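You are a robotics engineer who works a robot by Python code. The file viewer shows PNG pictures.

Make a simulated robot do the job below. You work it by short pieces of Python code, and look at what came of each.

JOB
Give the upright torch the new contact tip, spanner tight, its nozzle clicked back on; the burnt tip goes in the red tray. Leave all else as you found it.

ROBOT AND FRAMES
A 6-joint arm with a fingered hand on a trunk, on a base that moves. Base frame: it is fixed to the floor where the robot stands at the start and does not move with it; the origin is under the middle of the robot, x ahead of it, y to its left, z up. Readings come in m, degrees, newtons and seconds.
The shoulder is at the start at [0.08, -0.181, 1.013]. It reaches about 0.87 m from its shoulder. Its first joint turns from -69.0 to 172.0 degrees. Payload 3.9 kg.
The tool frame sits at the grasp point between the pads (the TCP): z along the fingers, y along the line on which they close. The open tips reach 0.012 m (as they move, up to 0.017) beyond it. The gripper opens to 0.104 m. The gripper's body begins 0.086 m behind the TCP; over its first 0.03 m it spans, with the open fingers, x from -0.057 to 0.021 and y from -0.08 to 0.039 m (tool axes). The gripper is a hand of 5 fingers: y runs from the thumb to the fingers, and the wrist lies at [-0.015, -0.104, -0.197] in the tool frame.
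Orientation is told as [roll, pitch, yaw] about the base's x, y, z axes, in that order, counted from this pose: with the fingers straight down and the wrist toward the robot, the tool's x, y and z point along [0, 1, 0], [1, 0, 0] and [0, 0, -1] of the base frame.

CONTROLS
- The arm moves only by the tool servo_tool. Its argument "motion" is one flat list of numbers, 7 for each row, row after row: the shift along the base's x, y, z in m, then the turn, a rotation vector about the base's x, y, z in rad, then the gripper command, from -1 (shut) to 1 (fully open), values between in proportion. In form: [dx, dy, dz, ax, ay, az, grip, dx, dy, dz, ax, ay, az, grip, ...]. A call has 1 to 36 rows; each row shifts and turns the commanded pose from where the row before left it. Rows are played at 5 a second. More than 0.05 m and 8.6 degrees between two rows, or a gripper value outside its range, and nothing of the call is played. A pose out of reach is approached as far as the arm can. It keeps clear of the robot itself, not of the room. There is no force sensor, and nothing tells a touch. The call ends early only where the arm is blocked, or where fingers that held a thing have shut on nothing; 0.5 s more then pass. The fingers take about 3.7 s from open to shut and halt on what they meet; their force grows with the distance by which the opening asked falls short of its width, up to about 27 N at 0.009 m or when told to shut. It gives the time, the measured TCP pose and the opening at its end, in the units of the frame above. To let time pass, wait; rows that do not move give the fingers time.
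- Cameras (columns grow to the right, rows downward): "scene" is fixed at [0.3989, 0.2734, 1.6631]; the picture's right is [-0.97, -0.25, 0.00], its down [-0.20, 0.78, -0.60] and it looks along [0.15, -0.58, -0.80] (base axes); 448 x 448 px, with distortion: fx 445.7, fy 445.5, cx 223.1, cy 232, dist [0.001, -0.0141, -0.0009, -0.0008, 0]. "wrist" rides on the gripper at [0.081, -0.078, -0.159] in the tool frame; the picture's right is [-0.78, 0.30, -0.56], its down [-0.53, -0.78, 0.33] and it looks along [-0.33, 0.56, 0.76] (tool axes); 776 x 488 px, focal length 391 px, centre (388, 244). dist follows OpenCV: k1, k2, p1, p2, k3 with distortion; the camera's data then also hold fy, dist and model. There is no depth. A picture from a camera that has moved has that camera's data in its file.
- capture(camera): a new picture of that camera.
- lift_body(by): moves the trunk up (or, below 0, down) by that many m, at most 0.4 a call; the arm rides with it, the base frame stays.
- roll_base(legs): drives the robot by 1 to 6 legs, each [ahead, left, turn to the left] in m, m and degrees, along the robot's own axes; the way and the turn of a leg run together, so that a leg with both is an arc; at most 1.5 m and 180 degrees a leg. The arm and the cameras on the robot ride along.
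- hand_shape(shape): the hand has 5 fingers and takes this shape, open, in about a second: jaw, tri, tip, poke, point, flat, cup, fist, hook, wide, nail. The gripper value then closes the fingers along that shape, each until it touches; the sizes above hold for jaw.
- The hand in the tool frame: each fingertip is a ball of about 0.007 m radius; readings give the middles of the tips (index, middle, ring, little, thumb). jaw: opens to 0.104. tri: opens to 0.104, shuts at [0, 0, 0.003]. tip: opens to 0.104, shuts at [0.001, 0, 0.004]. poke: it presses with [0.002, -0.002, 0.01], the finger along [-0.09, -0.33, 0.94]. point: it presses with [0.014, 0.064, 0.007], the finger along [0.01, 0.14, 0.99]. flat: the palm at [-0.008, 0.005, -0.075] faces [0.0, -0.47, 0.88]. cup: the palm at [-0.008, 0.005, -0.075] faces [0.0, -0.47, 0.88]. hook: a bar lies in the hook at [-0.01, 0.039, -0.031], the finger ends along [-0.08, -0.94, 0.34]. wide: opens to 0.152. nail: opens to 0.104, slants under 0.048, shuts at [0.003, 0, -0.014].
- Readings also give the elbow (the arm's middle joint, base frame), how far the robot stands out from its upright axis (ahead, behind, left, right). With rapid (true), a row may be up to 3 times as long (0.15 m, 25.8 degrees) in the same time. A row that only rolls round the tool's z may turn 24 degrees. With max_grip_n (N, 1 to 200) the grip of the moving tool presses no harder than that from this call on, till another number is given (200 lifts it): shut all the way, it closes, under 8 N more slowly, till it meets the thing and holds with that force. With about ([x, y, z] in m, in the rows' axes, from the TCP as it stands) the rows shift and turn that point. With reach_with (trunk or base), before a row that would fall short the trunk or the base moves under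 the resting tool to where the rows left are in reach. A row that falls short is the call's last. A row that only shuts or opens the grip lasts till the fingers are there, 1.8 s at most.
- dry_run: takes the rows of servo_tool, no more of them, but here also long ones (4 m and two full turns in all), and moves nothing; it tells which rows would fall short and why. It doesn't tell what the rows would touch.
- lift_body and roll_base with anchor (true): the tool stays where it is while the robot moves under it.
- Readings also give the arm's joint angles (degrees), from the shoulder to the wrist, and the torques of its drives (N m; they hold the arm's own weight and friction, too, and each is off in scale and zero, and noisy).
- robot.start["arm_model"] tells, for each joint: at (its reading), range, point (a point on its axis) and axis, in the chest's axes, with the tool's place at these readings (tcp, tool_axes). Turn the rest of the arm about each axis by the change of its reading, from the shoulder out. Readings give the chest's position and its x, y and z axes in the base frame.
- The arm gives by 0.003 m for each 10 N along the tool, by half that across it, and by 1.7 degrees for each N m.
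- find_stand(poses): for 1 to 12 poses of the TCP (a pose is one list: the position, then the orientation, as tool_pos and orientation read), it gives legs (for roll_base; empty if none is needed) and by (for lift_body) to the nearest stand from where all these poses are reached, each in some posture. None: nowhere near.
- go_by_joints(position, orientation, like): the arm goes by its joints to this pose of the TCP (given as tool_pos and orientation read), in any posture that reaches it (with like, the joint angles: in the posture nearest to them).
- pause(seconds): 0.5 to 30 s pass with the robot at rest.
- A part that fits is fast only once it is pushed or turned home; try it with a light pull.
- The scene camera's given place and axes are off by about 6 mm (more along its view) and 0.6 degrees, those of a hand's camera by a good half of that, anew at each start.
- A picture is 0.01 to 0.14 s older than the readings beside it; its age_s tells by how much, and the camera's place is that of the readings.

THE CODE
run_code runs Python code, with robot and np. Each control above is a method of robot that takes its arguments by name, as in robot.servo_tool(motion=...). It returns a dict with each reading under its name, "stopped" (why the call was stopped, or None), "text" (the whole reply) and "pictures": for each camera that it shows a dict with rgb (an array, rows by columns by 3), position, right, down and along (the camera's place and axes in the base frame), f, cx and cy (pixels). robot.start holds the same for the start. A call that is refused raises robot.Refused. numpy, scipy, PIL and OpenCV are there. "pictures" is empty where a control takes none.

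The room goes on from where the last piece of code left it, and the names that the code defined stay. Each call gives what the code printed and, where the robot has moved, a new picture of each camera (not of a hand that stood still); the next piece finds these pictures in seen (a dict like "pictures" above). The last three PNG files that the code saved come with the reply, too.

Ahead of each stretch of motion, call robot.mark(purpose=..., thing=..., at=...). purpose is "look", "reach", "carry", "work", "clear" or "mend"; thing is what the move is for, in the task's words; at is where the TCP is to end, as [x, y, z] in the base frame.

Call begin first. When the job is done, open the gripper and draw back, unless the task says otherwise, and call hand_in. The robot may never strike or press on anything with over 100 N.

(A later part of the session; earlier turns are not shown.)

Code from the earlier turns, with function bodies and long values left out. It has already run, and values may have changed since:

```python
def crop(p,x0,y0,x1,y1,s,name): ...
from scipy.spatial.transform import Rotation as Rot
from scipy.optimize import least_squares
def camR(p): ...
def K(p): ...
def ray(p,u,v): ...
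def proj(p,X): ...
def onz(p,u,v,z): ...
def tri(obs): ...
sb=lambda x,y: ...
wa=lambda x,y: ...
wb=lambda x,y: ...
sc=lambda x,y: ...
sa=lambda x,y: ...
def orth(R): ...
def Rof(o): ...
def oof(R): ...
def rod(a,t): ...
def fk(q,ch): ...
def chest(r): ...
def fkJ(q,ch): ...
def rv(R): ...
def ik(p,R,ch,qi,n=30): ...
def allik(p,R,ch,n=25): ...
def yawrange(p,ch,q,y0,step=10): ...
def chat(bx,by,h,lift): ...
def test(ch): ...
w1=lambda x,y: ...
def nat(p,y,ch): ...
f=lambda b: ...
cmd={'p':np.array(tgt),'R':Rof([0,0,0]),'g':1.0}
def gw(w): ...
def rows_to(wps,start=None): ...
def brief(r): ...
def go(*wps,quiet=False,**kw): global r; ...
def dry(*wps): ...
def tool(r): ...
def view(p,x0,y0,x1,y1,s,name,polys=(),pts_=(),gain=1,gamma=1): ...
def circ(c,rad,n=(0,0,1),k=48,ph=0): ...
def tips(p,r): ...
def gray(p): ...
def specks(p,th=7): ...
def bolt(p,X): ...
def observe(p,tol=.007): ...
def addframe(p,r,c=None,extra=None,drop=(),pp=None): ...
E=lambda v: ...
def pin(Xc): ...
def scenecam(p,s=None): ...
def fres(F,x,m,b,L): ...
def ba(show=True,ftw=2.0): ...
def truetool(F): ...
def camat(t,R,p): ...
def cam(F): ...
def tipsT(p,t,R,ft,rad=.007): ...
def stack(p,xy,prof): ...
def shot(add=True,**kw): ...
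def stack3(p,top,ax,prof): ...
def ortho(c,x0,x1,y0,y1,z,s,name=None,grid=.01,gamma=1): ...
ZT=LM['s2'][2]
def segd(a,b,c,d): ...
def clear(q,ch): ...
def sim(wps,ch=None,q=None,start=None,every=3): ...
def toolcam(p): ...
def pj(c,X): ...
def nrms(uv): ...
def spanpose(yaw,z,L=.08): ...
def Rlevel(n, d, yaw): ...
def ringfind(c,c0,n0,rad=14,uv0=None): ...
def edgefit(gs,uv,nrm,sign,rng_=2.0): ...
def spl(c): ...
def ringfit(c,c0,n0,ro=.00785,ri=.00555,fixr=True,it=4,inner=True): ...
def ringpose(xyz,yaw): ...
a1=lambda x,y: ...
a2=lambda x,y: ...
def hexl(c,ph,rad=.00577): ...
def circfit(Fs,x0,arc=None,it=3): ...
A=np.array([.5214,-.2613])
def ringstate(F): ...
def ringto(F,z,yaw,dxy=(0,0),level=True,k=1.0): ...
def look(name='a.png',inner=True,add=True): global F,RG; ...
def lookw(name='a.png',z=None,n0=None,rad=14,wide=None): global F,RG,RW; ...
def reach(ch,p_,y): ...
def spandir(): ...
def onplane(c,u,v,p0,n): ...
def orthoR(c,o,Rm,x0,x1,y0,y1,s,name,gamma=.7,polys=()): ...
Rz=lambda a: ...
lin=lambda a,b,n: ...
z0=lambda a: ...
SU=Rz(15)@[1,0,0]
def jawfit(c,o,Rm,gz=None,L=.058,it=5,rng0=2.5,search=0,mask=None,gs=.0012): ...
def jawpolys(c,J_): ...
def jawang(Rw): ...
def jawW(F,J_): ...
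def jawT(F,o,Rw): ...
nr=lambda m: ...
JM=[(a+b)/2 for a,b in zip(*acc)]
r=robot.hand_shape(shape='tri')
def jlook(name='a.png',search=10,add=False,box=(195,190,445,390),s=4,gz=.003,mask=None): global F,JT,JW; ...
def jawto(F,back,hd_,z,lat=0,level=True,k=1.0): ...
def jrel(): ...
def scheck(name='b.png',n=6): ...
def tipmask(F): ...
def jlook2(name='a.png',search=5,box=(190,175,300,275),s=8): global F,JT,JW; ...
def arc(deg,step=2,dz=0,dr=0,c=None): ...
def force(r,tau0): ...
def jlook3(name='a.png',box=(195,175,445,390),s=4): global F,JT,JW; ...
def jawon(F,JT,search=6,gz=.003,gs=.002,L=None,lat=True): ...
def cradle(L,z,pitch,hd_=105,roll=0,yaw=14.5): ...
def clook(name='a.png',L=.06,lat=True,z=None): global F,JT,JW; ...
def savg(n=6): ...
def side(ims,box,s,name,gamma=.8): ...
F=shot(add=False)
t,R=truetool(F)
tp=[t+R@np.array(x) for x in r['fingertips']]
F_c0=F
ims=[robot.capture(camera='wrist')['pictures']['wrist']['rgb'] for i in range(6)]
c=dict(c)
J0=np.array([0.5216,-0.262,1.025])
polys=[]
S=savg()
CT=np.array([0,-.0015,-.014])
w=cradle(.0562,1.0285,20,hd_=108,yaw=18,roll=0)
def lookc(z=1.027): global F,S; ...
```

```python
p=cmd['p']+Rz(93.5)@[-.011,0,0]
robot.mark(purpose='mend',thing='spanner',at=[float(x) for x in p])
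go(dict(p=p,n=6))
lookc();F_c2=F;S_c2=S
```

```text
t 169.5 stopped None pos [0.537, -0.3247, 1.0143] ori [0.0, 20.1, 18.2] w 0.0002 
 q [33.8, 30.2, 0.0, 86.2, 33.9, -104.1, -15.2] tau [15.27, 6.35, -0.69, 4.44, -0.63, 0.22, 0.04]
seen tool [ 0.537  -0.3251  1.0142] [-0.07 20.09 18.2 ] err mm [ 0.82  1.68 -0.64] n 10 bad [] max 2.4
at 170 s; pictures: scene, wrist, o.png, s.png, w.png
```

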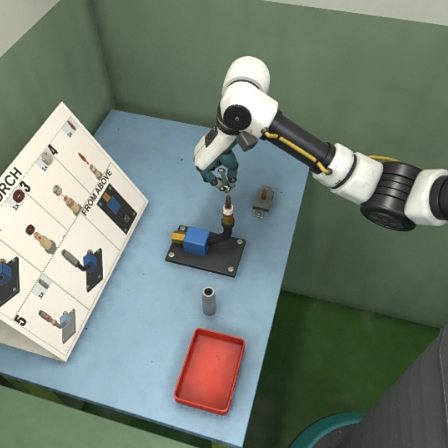

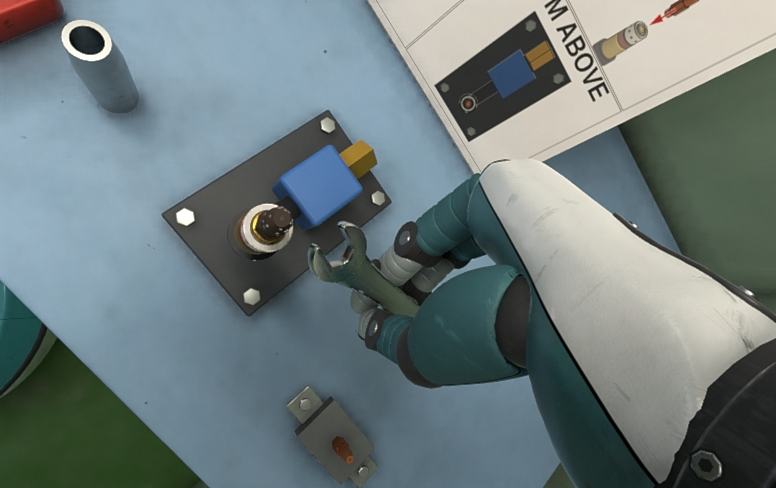

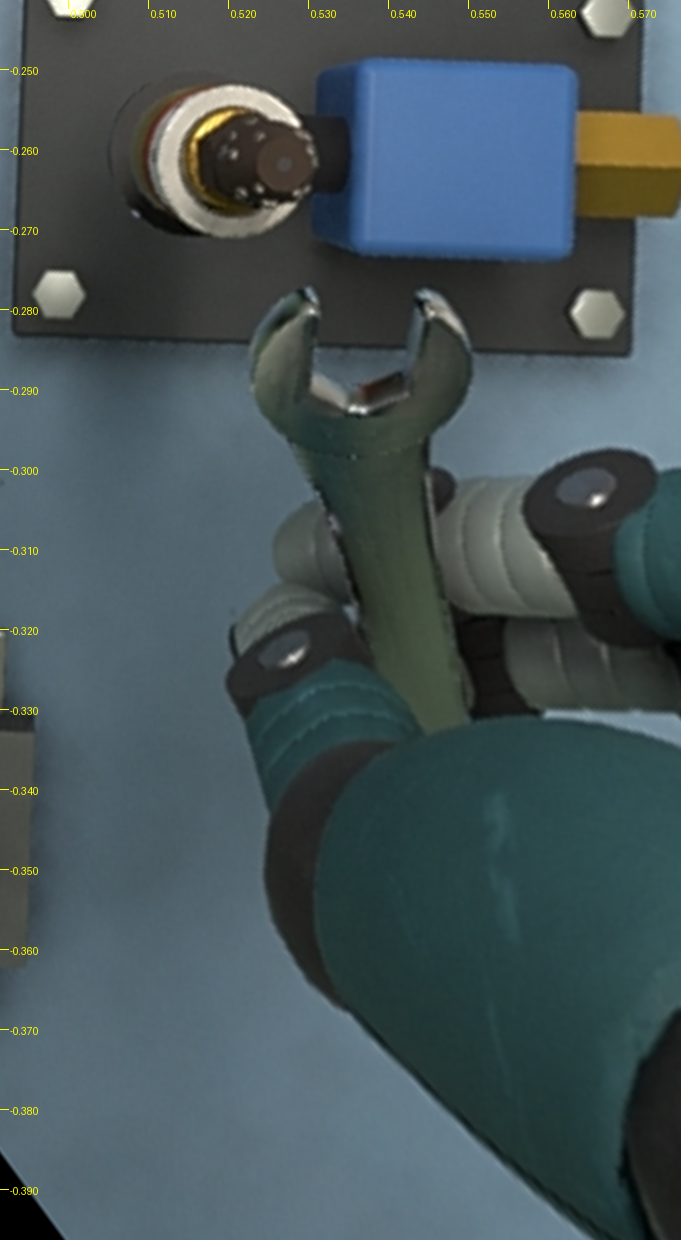

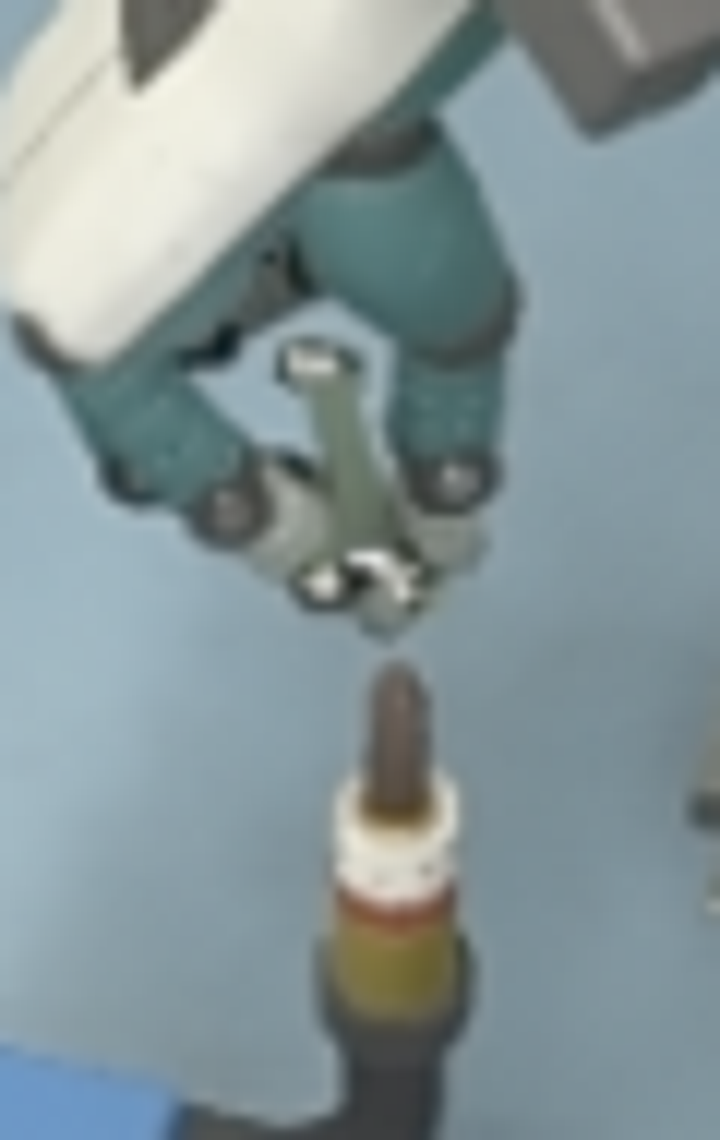

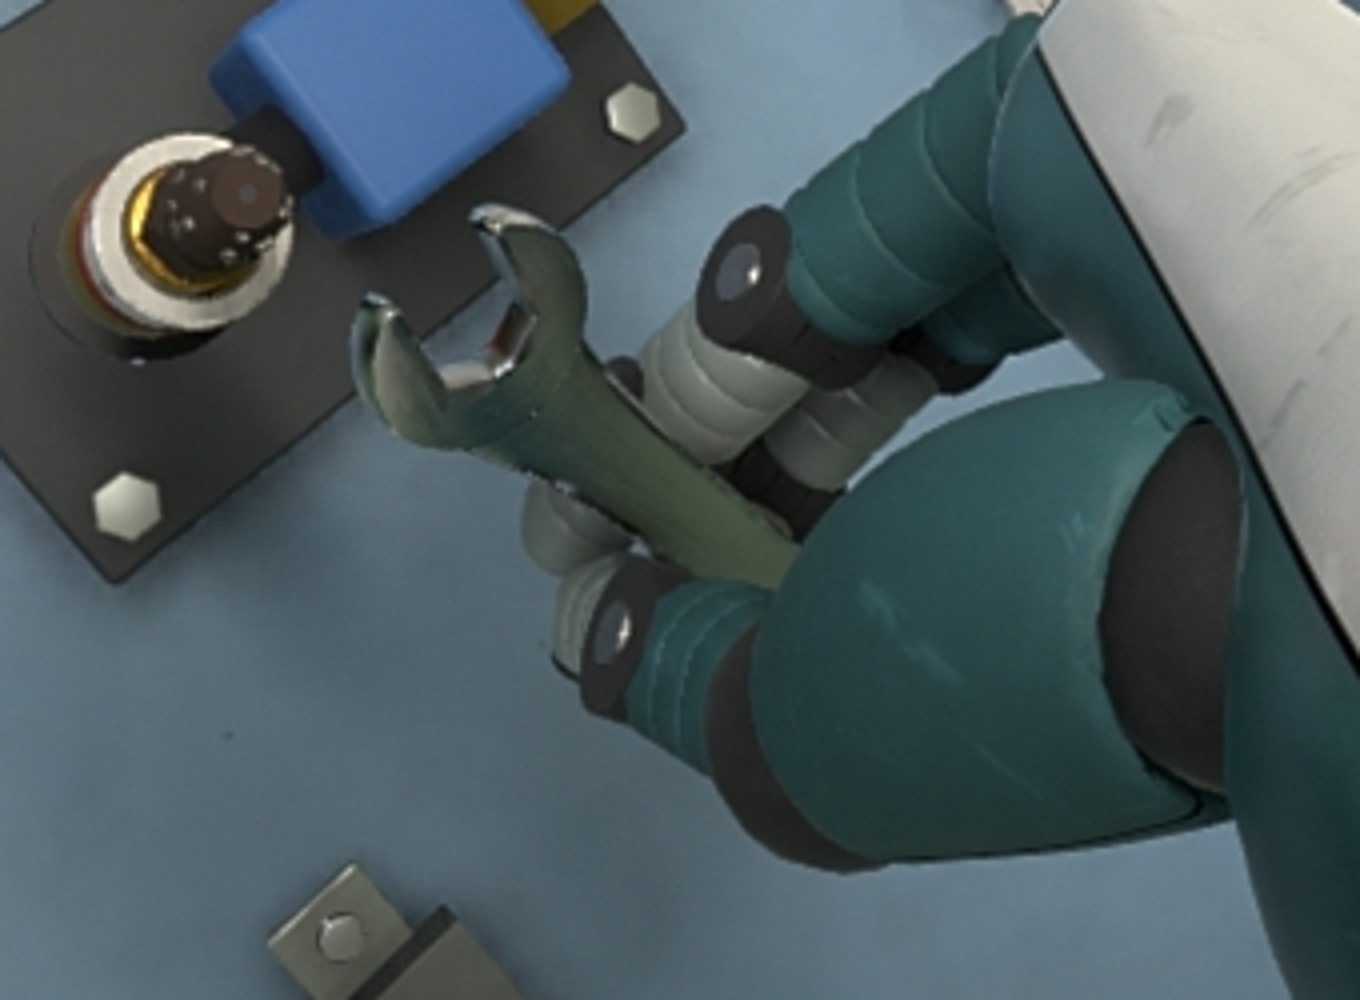

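```python
def smooth(p,R,n,about=np.zeros(3),g=None):
    p0=cmd['p']+cmd['R']@about;p1=np.array(p)+R@about;a=Rot.from_matrix(R@cmd['R'].T).as_rotvec();out=[]
    for i in range(1,n+1):
        s=i/n;s=s*s*(3-2*s);Rr=E(a*s)@cmd['R'];w=dict(p=p0+(p1-p0)*s-Rr@about,R=Rr,n=1)
        if g is not None:w['g']=cmd['g']+(g-cmd['g'])*i/n
        out.append(w)
    return out
p=np.array([.535,-.378,.903])
robot.mark(purpose='carry',thing='spanner',at=[float(x) for x in p])
go(*smooth(p,Rof([-3,20,0]),20))
```

```text
t 173.9 stopped None pos [0.5353, -0.3764, 0.9029] ori [-3.1, 20.2, 0.0] w 0.0002 
 q [28.2, 29.3, 0.0, 71.0, 25.3, -84.2, -7.5] tau [14.0, 6.96, -0.38, 5.2, -0.85, 0.21, 0.07]
at 174 s; pictures: scene, wrist
```

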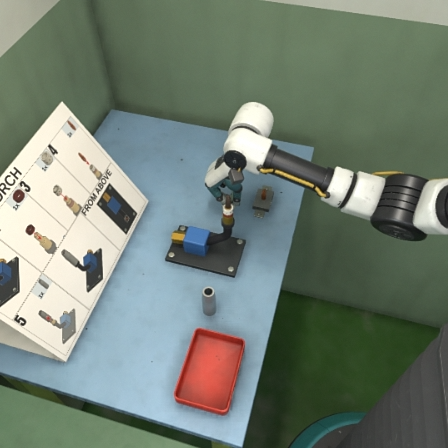

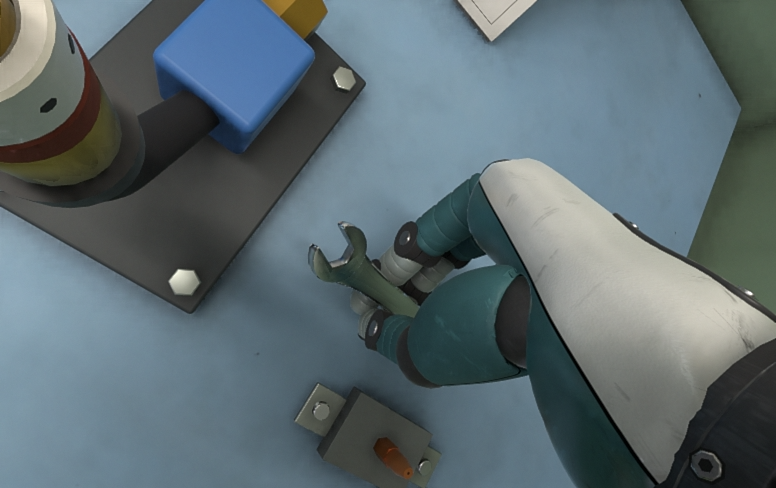

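```python
print(SU,[m.shape for m in JM])
F=shot(add=False);ct=toolcam(F['p']);F_c3=F
# initial guess in the tool frame
o=onz(ct,331,243,-.040)
d=o-np.array([-.004,-.001,-.016]);print(o,np.linalg.norm(d));d/=np.linalg.norm(d)
up=np.array([0,-.3,-1.]);up-=d*(up@d);up/=np.linalg.norm(up);B=np.stack([d,np.cross(up,d),up],1)
ang=np.degrees(np.arctan2(SU[1],SU[0]));Rm=B@Rz(-ang)
JT=jawfit(ct,o,Rm,search=6,mask=tipmask(F));JW=jawW(F,JT);print(JT[0],JT[2],jawang(JW[1]))
ringT=JT[0]+JT[1]@(-.1215*SU-[0,0,.0022]);print('ring tool',ringT,'60mm',JT[0]+JT[1]@(-.06*SU-[0,0,.0022]))
view(F['p'],280,200,450,340,7,'w.png',jawpolys(ct,JT),gamma=.7)
t,R=truetool(F_c2);sc=scenecam(S_c2)
view(S_c2,205,155,245,215,16,'s.png',[[proj(sc,x) for x in circ(t+R@ringT,.0078,R@JT[1][:,2])],[proj(sc,x) for x in circ(t+R@JT[0],.011,R@JT[1][:,2])]],gamma=.7)
ortho(cam(F),.44,.60,-.47,-.28,.8615,5500,'o.png')
```

```text
[0.9659 0.2588 0.    ] [(60, 3), (14, 3), (14, 3), (5, 3), (5, 3), (20, 3)]
seen tool [ 0.5352 -0.3763  0.9022] [-3.07 20.19  0.1 ] err mm [ 0.22  1.74 -0.84] n 4 bad [] max 0.7
[ 0.0469 -0.0068 -0.04  ] 0.05656038064138389
[ 0.0422 -0.0066 -0.0368] 0.98 shank hd 91.8 jaw hd 75.2 pitch(up) 25.7 roll 2.4
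ring tool [-0.0634  0.0155  0.0192] 60mm [-0.0094  0.0047 -0.0082]
at 174 s; pictures: w.png, s.png, o.png
```

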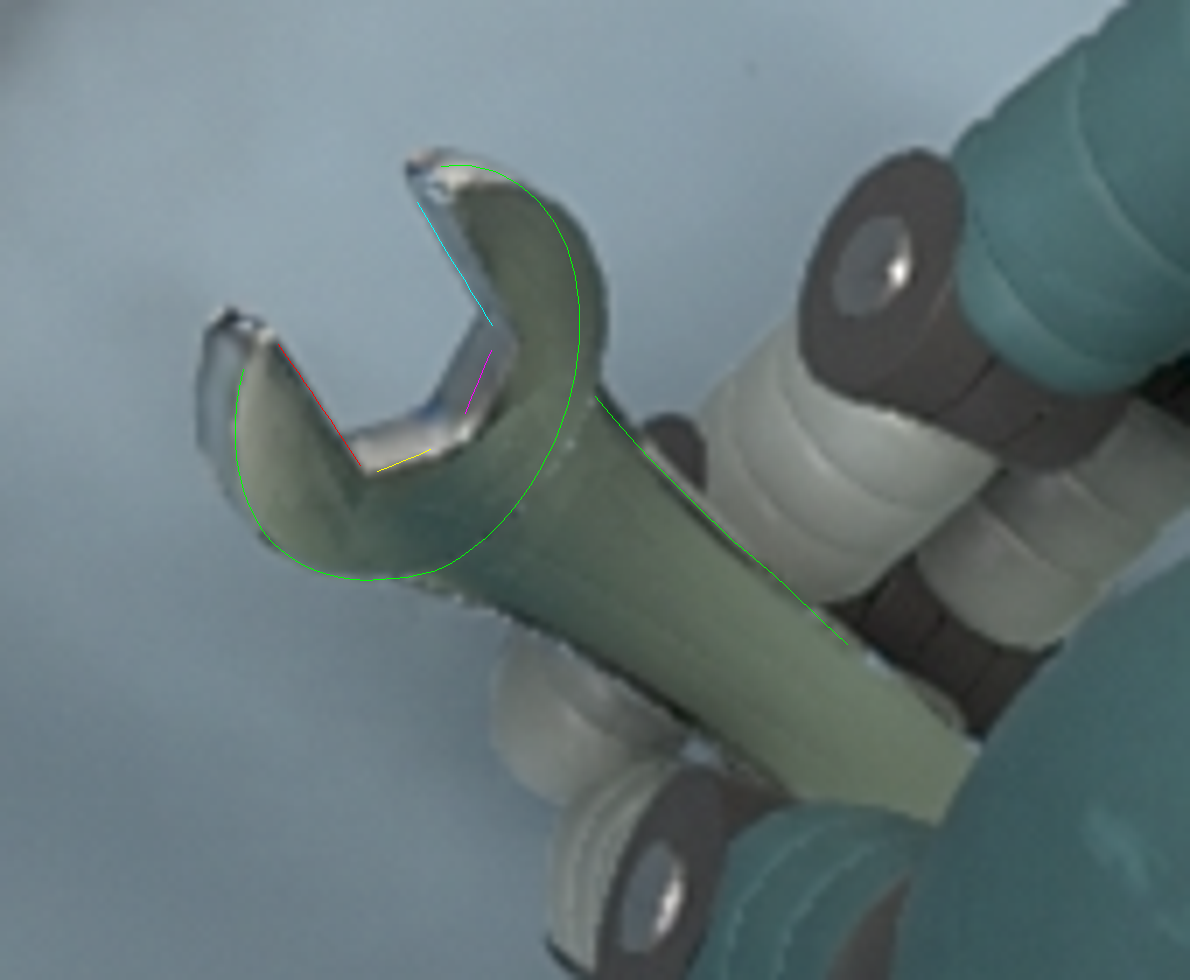

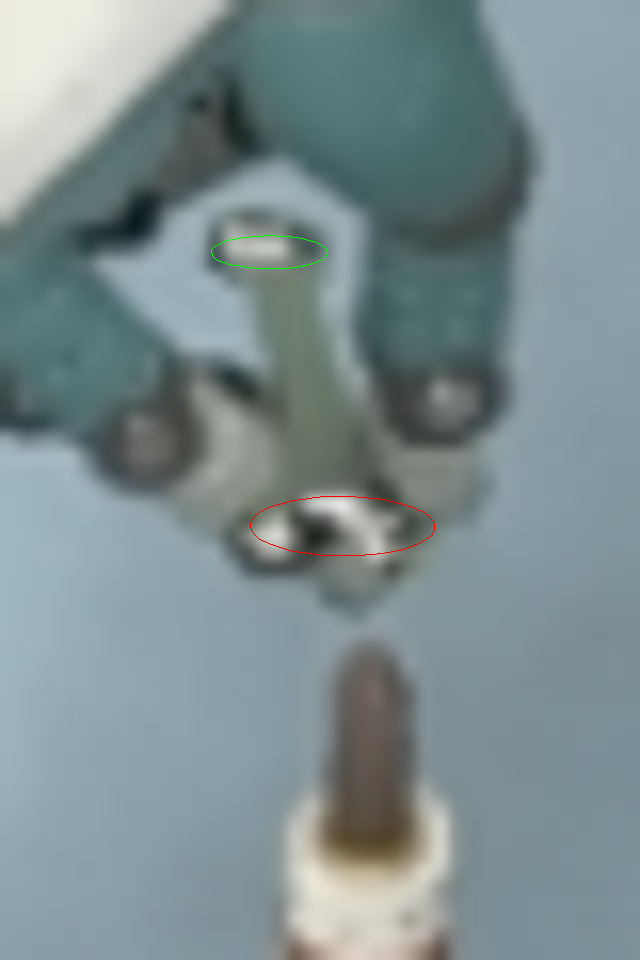

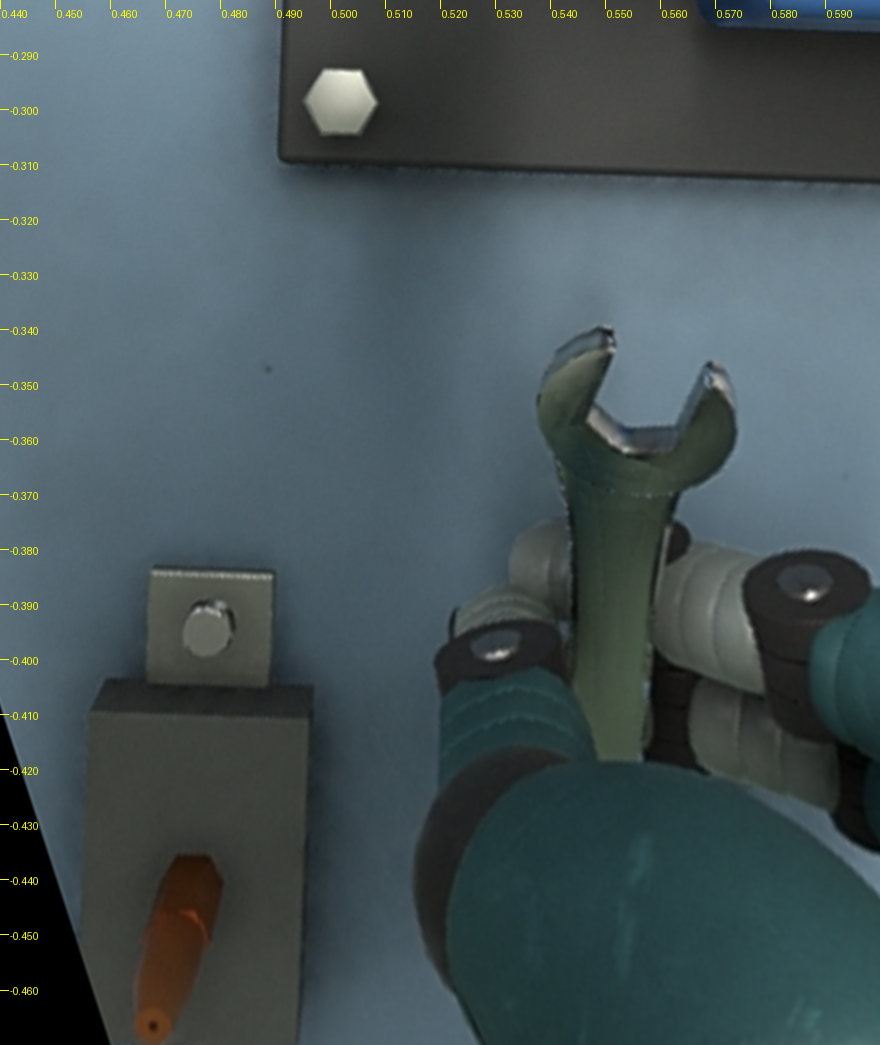

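```python
for o in ([-3,0,-19],[-3,3,-19]):
    sim([dict(p=[.530,-.372,.893],o=[-4,3,-9]),dict(p=[.5095,-.354,.885],o=o),dict(p=[.5095,-.354,.863],o=o)],every=1)
p=np.array([.530,-.372,.893])
robot.mark(purpose='carry',thing='spanner',at=[.5095,-.354,.863])
go(*smooth(p,Rof([-4,3,-9]),12,about=CT))
F=shot(add=False);ct=toolcam(F['p']);F_c4=F
view(F['p'],280,200,450,340,7,'w.png',jawpolys(ct,JT),gamma=.7)
```

```text
[ 0.5333 -0.376   0.8997] [-4. 14. -3.] [ 23.  31.   0.  77.  26. -78.  -2.] e 0.0 m 36 sv 0.101 [181, 41, 41, 76, 2]
[ 0.5317 -0.374   0.8963] [-4.  9. -6.] [ 17.  32.   0.  82.  25. -72.   4.] e 0.0001 m 42 sv 0.109 [207, 43, 43, 73, 7]
[ 0.53  -0.372  0.893] [-4.  3. -9.] [ 12.  32.   0.  87.  22. -66.  11.] e 0.0001 m 49 sv 0.117 [230, 51, 51, 72, 17]
[ 0.5197 -0.363   0.889 ] [ -4.   1. -14.] [  8.  31.   0.  90.  17. -65.  18.] e 0.0 m 49 sv 0.121 [245, 58, 58, 65, 21]
[ 0.5095 -0.354   0.885 ] [ -3.   0. -19.] [  5.  29.   0.  93.  11. -65.  26.] e 0.0 m 49 sv 0.124 [258, 69, 69, 59, 28]
[ 0.5095 -0.354   0.863 ] [ -3.   0. -19.] [  5.  27.   0.  90.  10. -62.  25.] e 0.0 m 50 sv 0.13 [259, 68, 68, 59, 29]
[ 0.5333 -0.376   0.8997] [-4. 14. -3.] [ 23.  31.   0.  77.  26. -78.  -2.] e 0.0 m 36 sv 0.101 [181, 41, 41, 76, 2]
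[ 0.5317 -0.374   0.8963] [-4.  9. -6.] [ 17.  32.   0.  82.  25. -72.   4.] e 0.0001 m 42 sv 0.109 [207, 43, 43, 73, 7]
[ 0.53  -0.372  0.893] [-4.  3. -9.] [ 12.  32.   0.  87.  22. -66.  11.] e 0.0001 m 49 sv 0.117 [230, 51, 51, 72, 17]
[ 0.5197 -0.363   0.889 ] [ -4.   3. -14.] [  9.  31.   0.  89.  18. -67.  17.] e 0.0 m 47 sv 0.12 [239, 54, 54, 65, 18]
[ 0.5095 -0.354   0.885 ] [ -3.   3. -19.] [  7.  29.   0.  92.  13. -69.  24.] e 0.0 m 46 sv 0.122 [247, 60, 60, 58, 20]
[ 0.5095 -0.354   0.863 ] [ -3.   3. -19.] [  7.  27.   0.  88.  12. -65.  23.] e 0.0 m 49 sv 0.127 [248, 58, 58, 58, 20]
t 177.3 stopped None pos [0.5307, -0.371, 0.8919] ori [-3.8, 3.1, -9.1] w 0.0002 
 q [11.2, 32.1, 0.0, 87.8, 21.6, -66.5, 11.1] tau [11.86, 7.6, -0.36, 5.15, -1.06, 0.29, 0.09]
seen tool [ 0.5309 -0.3712  0.8923] [-3.84  3.09 -9.  ] err mm [ 0.85  0.81 -0.7 ] n 4 bad [] max 1.3
at 177 s; pictures: scene, wrist, w.png
```

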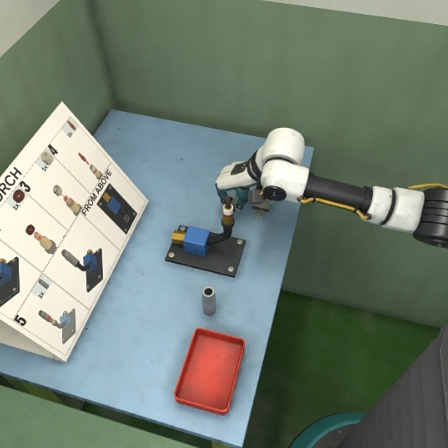

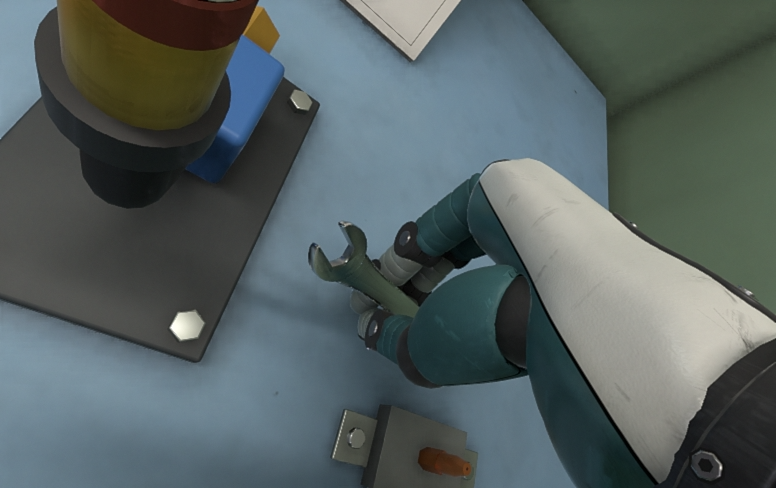

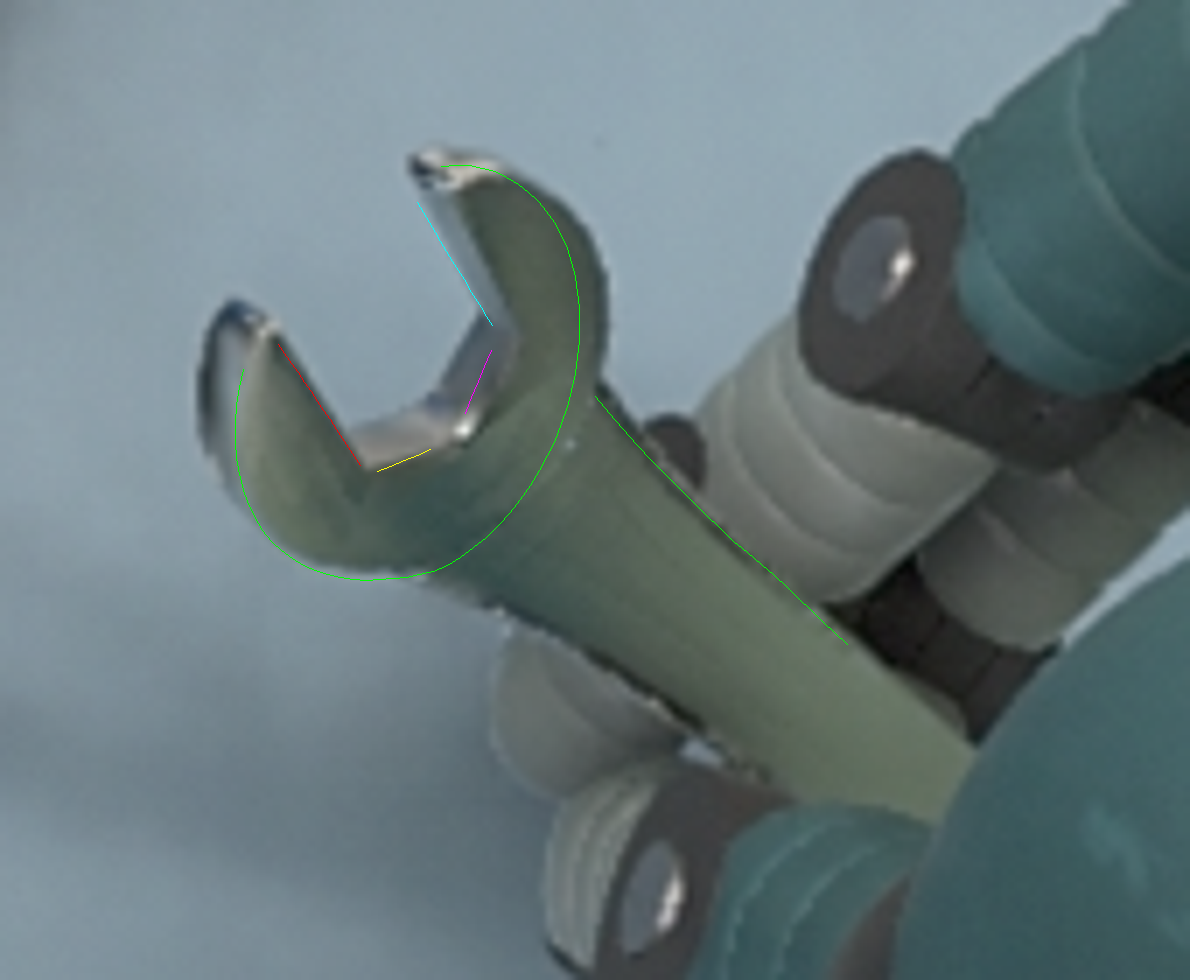

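```python
W1=dict(p=[.502,-.355,.8925],o=[-3,1,-29]);W2=dict(p=[.5065,-.355,.864],o=[-2,0,-23])
sim([W1,W2],every=1)
w=smooth(W1['p'],Rof(W1['o']),9)
go(*w,dict(W2,n=9))
F=shot(add=False);F_c5=F
ortho(cam(F),.44,.60,-.47,-.28,.868,5500,'o.png')
S=savg();view(S,215,160,290,240,11,'s.png',gamma=.7)
```

```text
[ 0.5207 -0.3663  0.8928] [ -4.   2. -16.] [  9.  31.   0.  90.  16. -67.  19.] e 0.0 m 47 sv 0.12 [240, 55, 55, 66, 15]
[ 0.5113 -0.3607  0.8927] [ -3.   2. -22.] [  7.  29.   0.  92.  10. -69.  28.] e 0.0 m 46 sv 0.121 [247, 60, 60, 61, 15]
[ 0.502  -0.355   0.8925] [ -3.   1. -29.] [  6.  27.   0.  94.   5. -71.  35.] e 0.0 m 43 sv 0.122 [253, 67, 67, 58, 17]
[ 0.5043 -0.355   0.8783] [ -2.   1. -26.] [  5.  27.   0.  92.   6. -67.  33.] e 0.0 m 48 sv 0.126 [258, 68, 68, 60, 21]
[ 0.5065 -0.355   0.864 ] [ -2.   0. -23.] [  5.  27.   0.  90.   8. -63.  30.] e 0.0 m 50 sv 0.129 [261, 70, 70, 61, 25]
t 181.4 stopped None pos [0.5062, -0.356, 0.8644] ori [-2.0, 0.4, -22.9] w 0.0002 
 q [4.7, 27.2, 0.0, 90.7, 8.0, -63.4, 29.5] tau [10.1, 6.83, -0.64, 5.15, -1.35, 0.32, 0.11]
seen tool [ 0.5072 -0.3553  0.863 ] [ -2.03   0.3  -22.79] err mm [ 0.74 -0.34 -1.03] n 3 bad [] max 1.6
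at 181 s; pictures: scene, wrist, o.png, s.png
```

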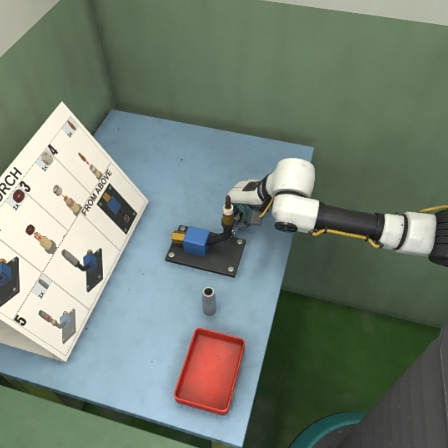

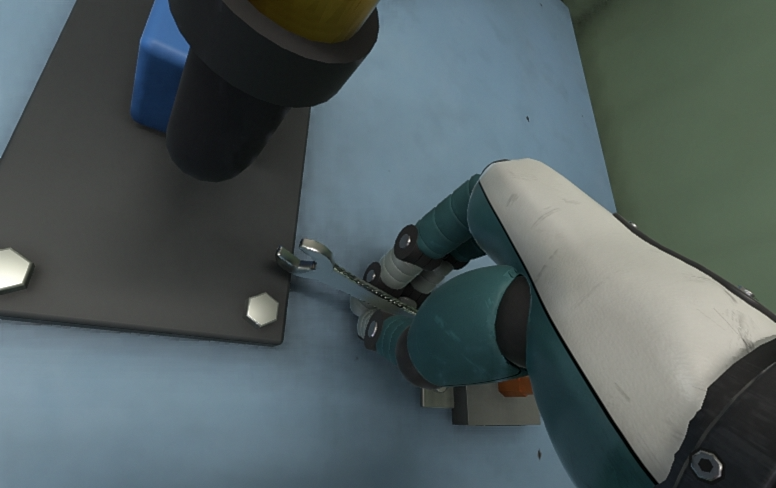

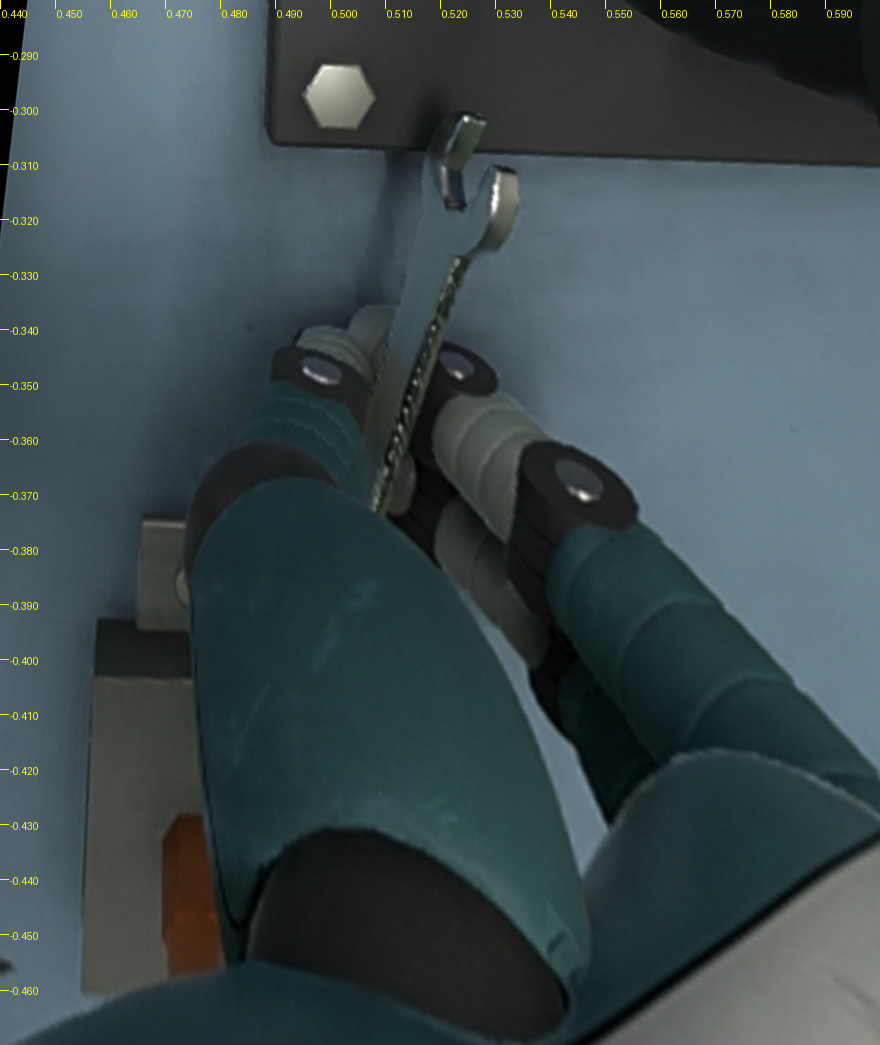

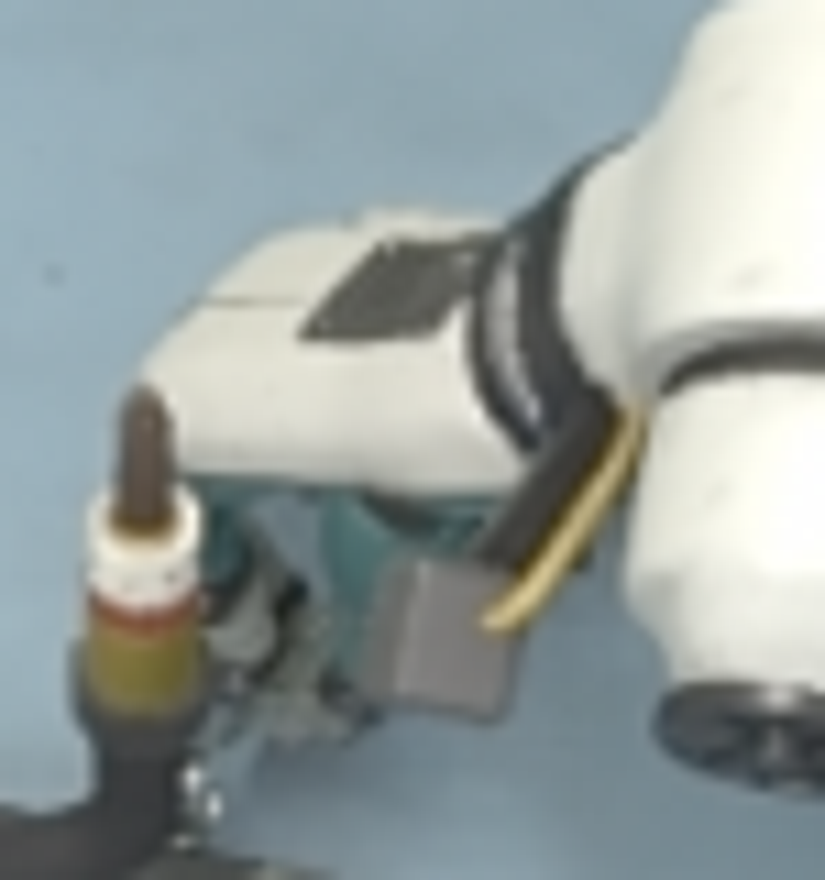

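```python
ct=toolcam(F['p'])
for m in JM[:5]: print(m[0],m[-1])
print(JM[5][[0,10,-1]])
view(F['p'],265,220,425,330,9,'w.png',gamma=.7)
```

```text
[0.0076 0.0073 0.    ] [ 0.0077 -0.0074  0.    ]
[0.0072 0.0051 0.    ] [-0.002   0.0051  0.    ]
[ 0.0072 -0.0052  0.    ] [-0.002  -0.0053  0.    ]
[-0.0031  0.0045  0.    ] [-0.0048  0.0014  0.    ]
[-0.0031 -0.0045  0.    ] [-0.0048 -0.0014  0.    ]
[[-0.0434 -0.0159 -0.0012]
 [-0.027  -0.012  -0.0012]
 [-0.0121 -0.0091 -0.0012]]
at 181 s; pictures: w.png
```

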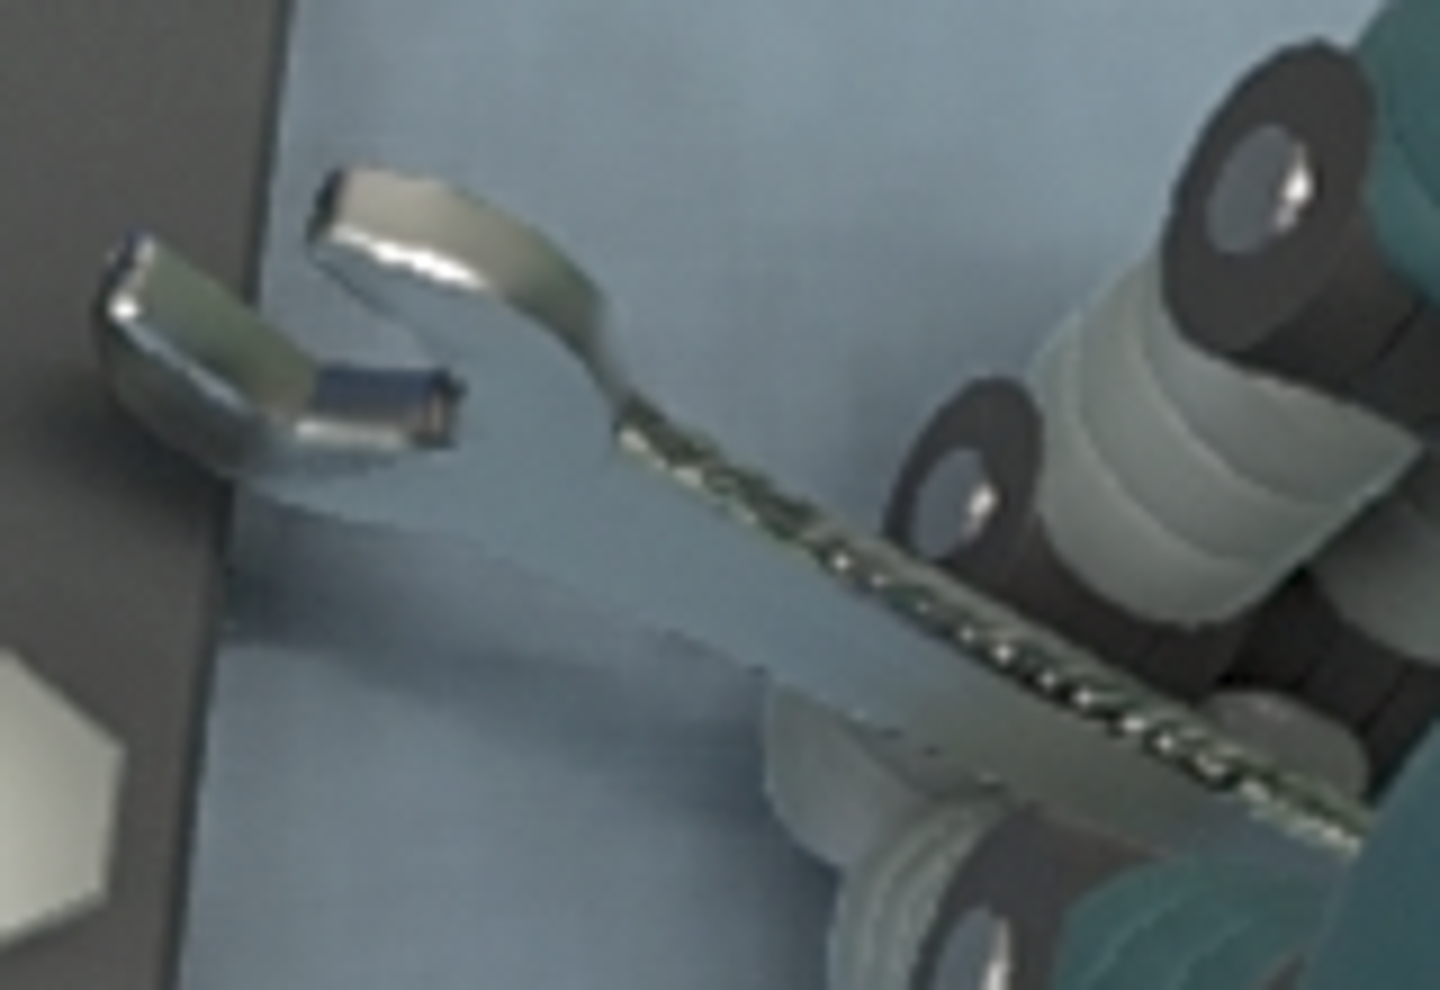

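```python
Pm=np.array([[.0085,.0055,0],[.0085,.0055,-.0044],[.0085,-.0055,0],[.0085,-.0055,-.0044],[-.0027,.0051,0],[-.0027,.0051,-.0044],[-.0053,0,0],[-.0053,0,-.0044]])
U=np.array([[120,305],[138,238],[312,240],[332,172],[298,430],[318,366],[435,447],[455,378]])/9+[265,220]-.5
Ln=np.array([[1000,655],[1350,830]])/9+[265,220]-.5;ln=Ln[1]-Ln[0];ln=np.array([ln[1],-ln[0]])/np.linalg.norm(ln)
B=np.stack([[1,0,0],[0,-.6,.8],[0,-.8,-.6]],1).astype(float);R0=B@Rz(-15)
def res(x):
    Rm=E(x[3:])@R0;o=x[:3]
    e=[(pj(ct,o+Rm@q)-Ln[0])@ln for q in (np.array([-.0434,-.0159,-.0022]),np.array([-.0434,-.0159,-.0022])-.018*SU)]
    return np.r_[(pj(ct,o+Pm@Rm.T)-U).ravel(),e,((o+Rm@(-.053*SU-[0,0,.0022]))[2]+.009)/.003]
so=least_squares(res,[.053,0,-.012,0,0,0]);print(so.fun.round(1))
JT=(so.x[:3],E(so.x[3:])@R0,0);JW=jawW(F,JT);print(JT[0],JW[0],jawang(JW[1]))
for L in (0,.045,.053,.061,.1215): print(L,JT[0]+JT[1]@(-L*SU-[0,0,.0022]),JW[0]+JW[1]@(-L*SU-[0,0,.0022]))
print(r['fingertips'])
```

```text
[-0.1  0.8  0.9 -0.8 -0.2  0.7  0.2 -1.   0.4  1.6  0.7 -0.1 -1.   0.2 -1.  -1.1  0.8 -0.6 -0. ]
[ 0.0476 -0.0072 -0.0168] [ 0.5193 -0.3082  0.8781] shank hd 74.7 jaw hd 72.1 pitch(up) 6.0 roll 78.7
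0 [ 0.0479 -0.005  -0.0165] [ 0.5214 -0.3087  0.8778]
0.045 [ 0.0037  0.0008 -0.0102] [ 0.5096 -0.3519  0.873 ]
0.053 [-0.0041  0.0019 -0.0091] [ 0.5075 -0.3596  0.8722]
0.061 [-0.012   0.0029 -0.008 ] [ 0.5054 -0.3673  0.8714]
0.1215 [-0.0714  0.0108  0.0004] [ 0.4896 -0.4253  0.865 ]
[[0.0088, 0.0021, 0.0037], [-0.0089, 0.0033, 0.0026], [-0.0255, -0.0048, -0.0648], [-0.0367, -0.0053, -0.0698], [-0.0005, -0.0044, 0.0023]]
at 181 s; pictures: none, as the robot has not moved
```

```python
PV=np.array([0,.001,-.005])
R1=Rof([-1,-40,-23]);pv=cmd['p']+cmd['R']@PV+Rz(67)@[.005,-.002,0];p1=pv-R1@PV
print(p1,[ (p1+R1@np.array(x))[2]-.007-ZT for x in [[.0085,.0041,.0038],[-.0083,.004,.0032],[-.001,-.0066,.0016]]])
w=smooth(p1,R1,14,about=PV)
sim(w,every=4);dry(*w)
```

```text
[ 0.5135 -0.3524  0.8645] [np.float64(0.006582898608068266), np.float64(0.007202781068305075), np.float64(0.0015171208104881595)]
[ 0.5066 -0.355   0.864 ] [ -2.  -1. -23.] [  4.  27.   0.  90.   8. -62.  30.] e 0.0001 m 50 sv 0.13 [263, 72, 72, 61, 26]
[ 0.5086 -0.3543  0.8639] [ -2. -12. -23.] [ -2.  26.   0.  92.  -3. -48.  38.] e 0.0 m 48 sv 0.119 [296, 106, 105, 61, 53]
[ 0.5115 -0.3532  0.8641] [ -1. -28. -23.] [ -8.  24.   0.  85. -36. -26.  67.] e 0.0 m 46 sv 0.052 [338, 152, 141, 64, 86]
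[ 0.5134 -0.3525  0.8645] [ -1. -39. -23.] [-10.  27.   0.  75. -83. -21. 118.] e 0.0 m 50 sv 0.039 [356, 184, 157, 67, 101]
[ 0.5135 -0.3524  0.8645] [ -1. -40. -23.] [-10.  27.   0.  75. -85. -21. 120.] e 0.0 m 50 sv 0.04 [356, 186, 158, 67, 102]
14 every row is in reach
fingertips at the last pose, as now bent (base frame): [[0.521, -0.346, 0.862], [0.514, -0.362, 0.864], [0.463, -0.356, 0.91], [0.455, -0.365, 0.914], [0.512, -0.351, 0.859]]
at 181 s; pictures: scene, wrist
```

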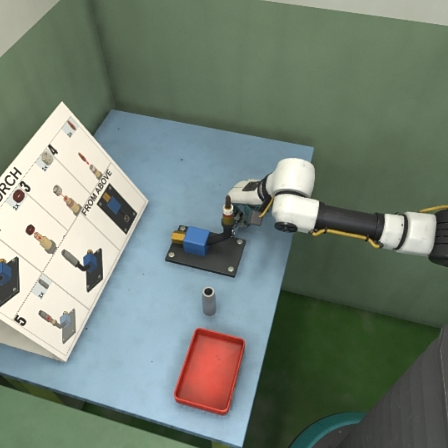

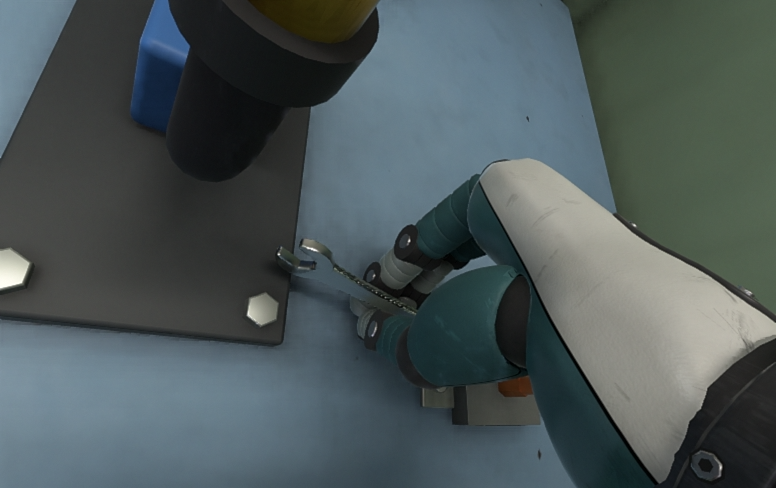

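```python
R1=Rof([-1,-33,-23]);pv=cmd['p']+cmd['R']@PV+Rz(67)@[.005,-.002,0]+[0,0,.002];p1=pv-R1@PV
robot.mark(purpose='mend',thing='spanner',at=[float(x) for x in p1])
go(*smooth(p1,R1,16,about=PV))
F=shot(add=False);F_c6=F
view(F['p'],255,210,435,350,7,'w.png',gamma=.7)
S=savg();view(S,220,165,290,240,12,'s.png',gamma=.7)
```

```text
t 185.0 stopped None pos [0.5122, -0.3503, 0.8653] ori [-1.0, -33.0, -23.1] w 0.0002 
 q [-9.1, 24.4, 0.0, 81.6, -53.7, -22.7, 85.4] tau [6.2, 5.41, 0.0, 4.59, -0.69, -0.06, 0.14]
seen tool [ 0.5128 -0.3507  0.8656] [ -1.01 -33.08 -23.03] err mm [-0.2   1.48 -0.69] n 0 bad [] max 1.0
at 185 s; pictures: scene, wrist, w.png, s.png
```

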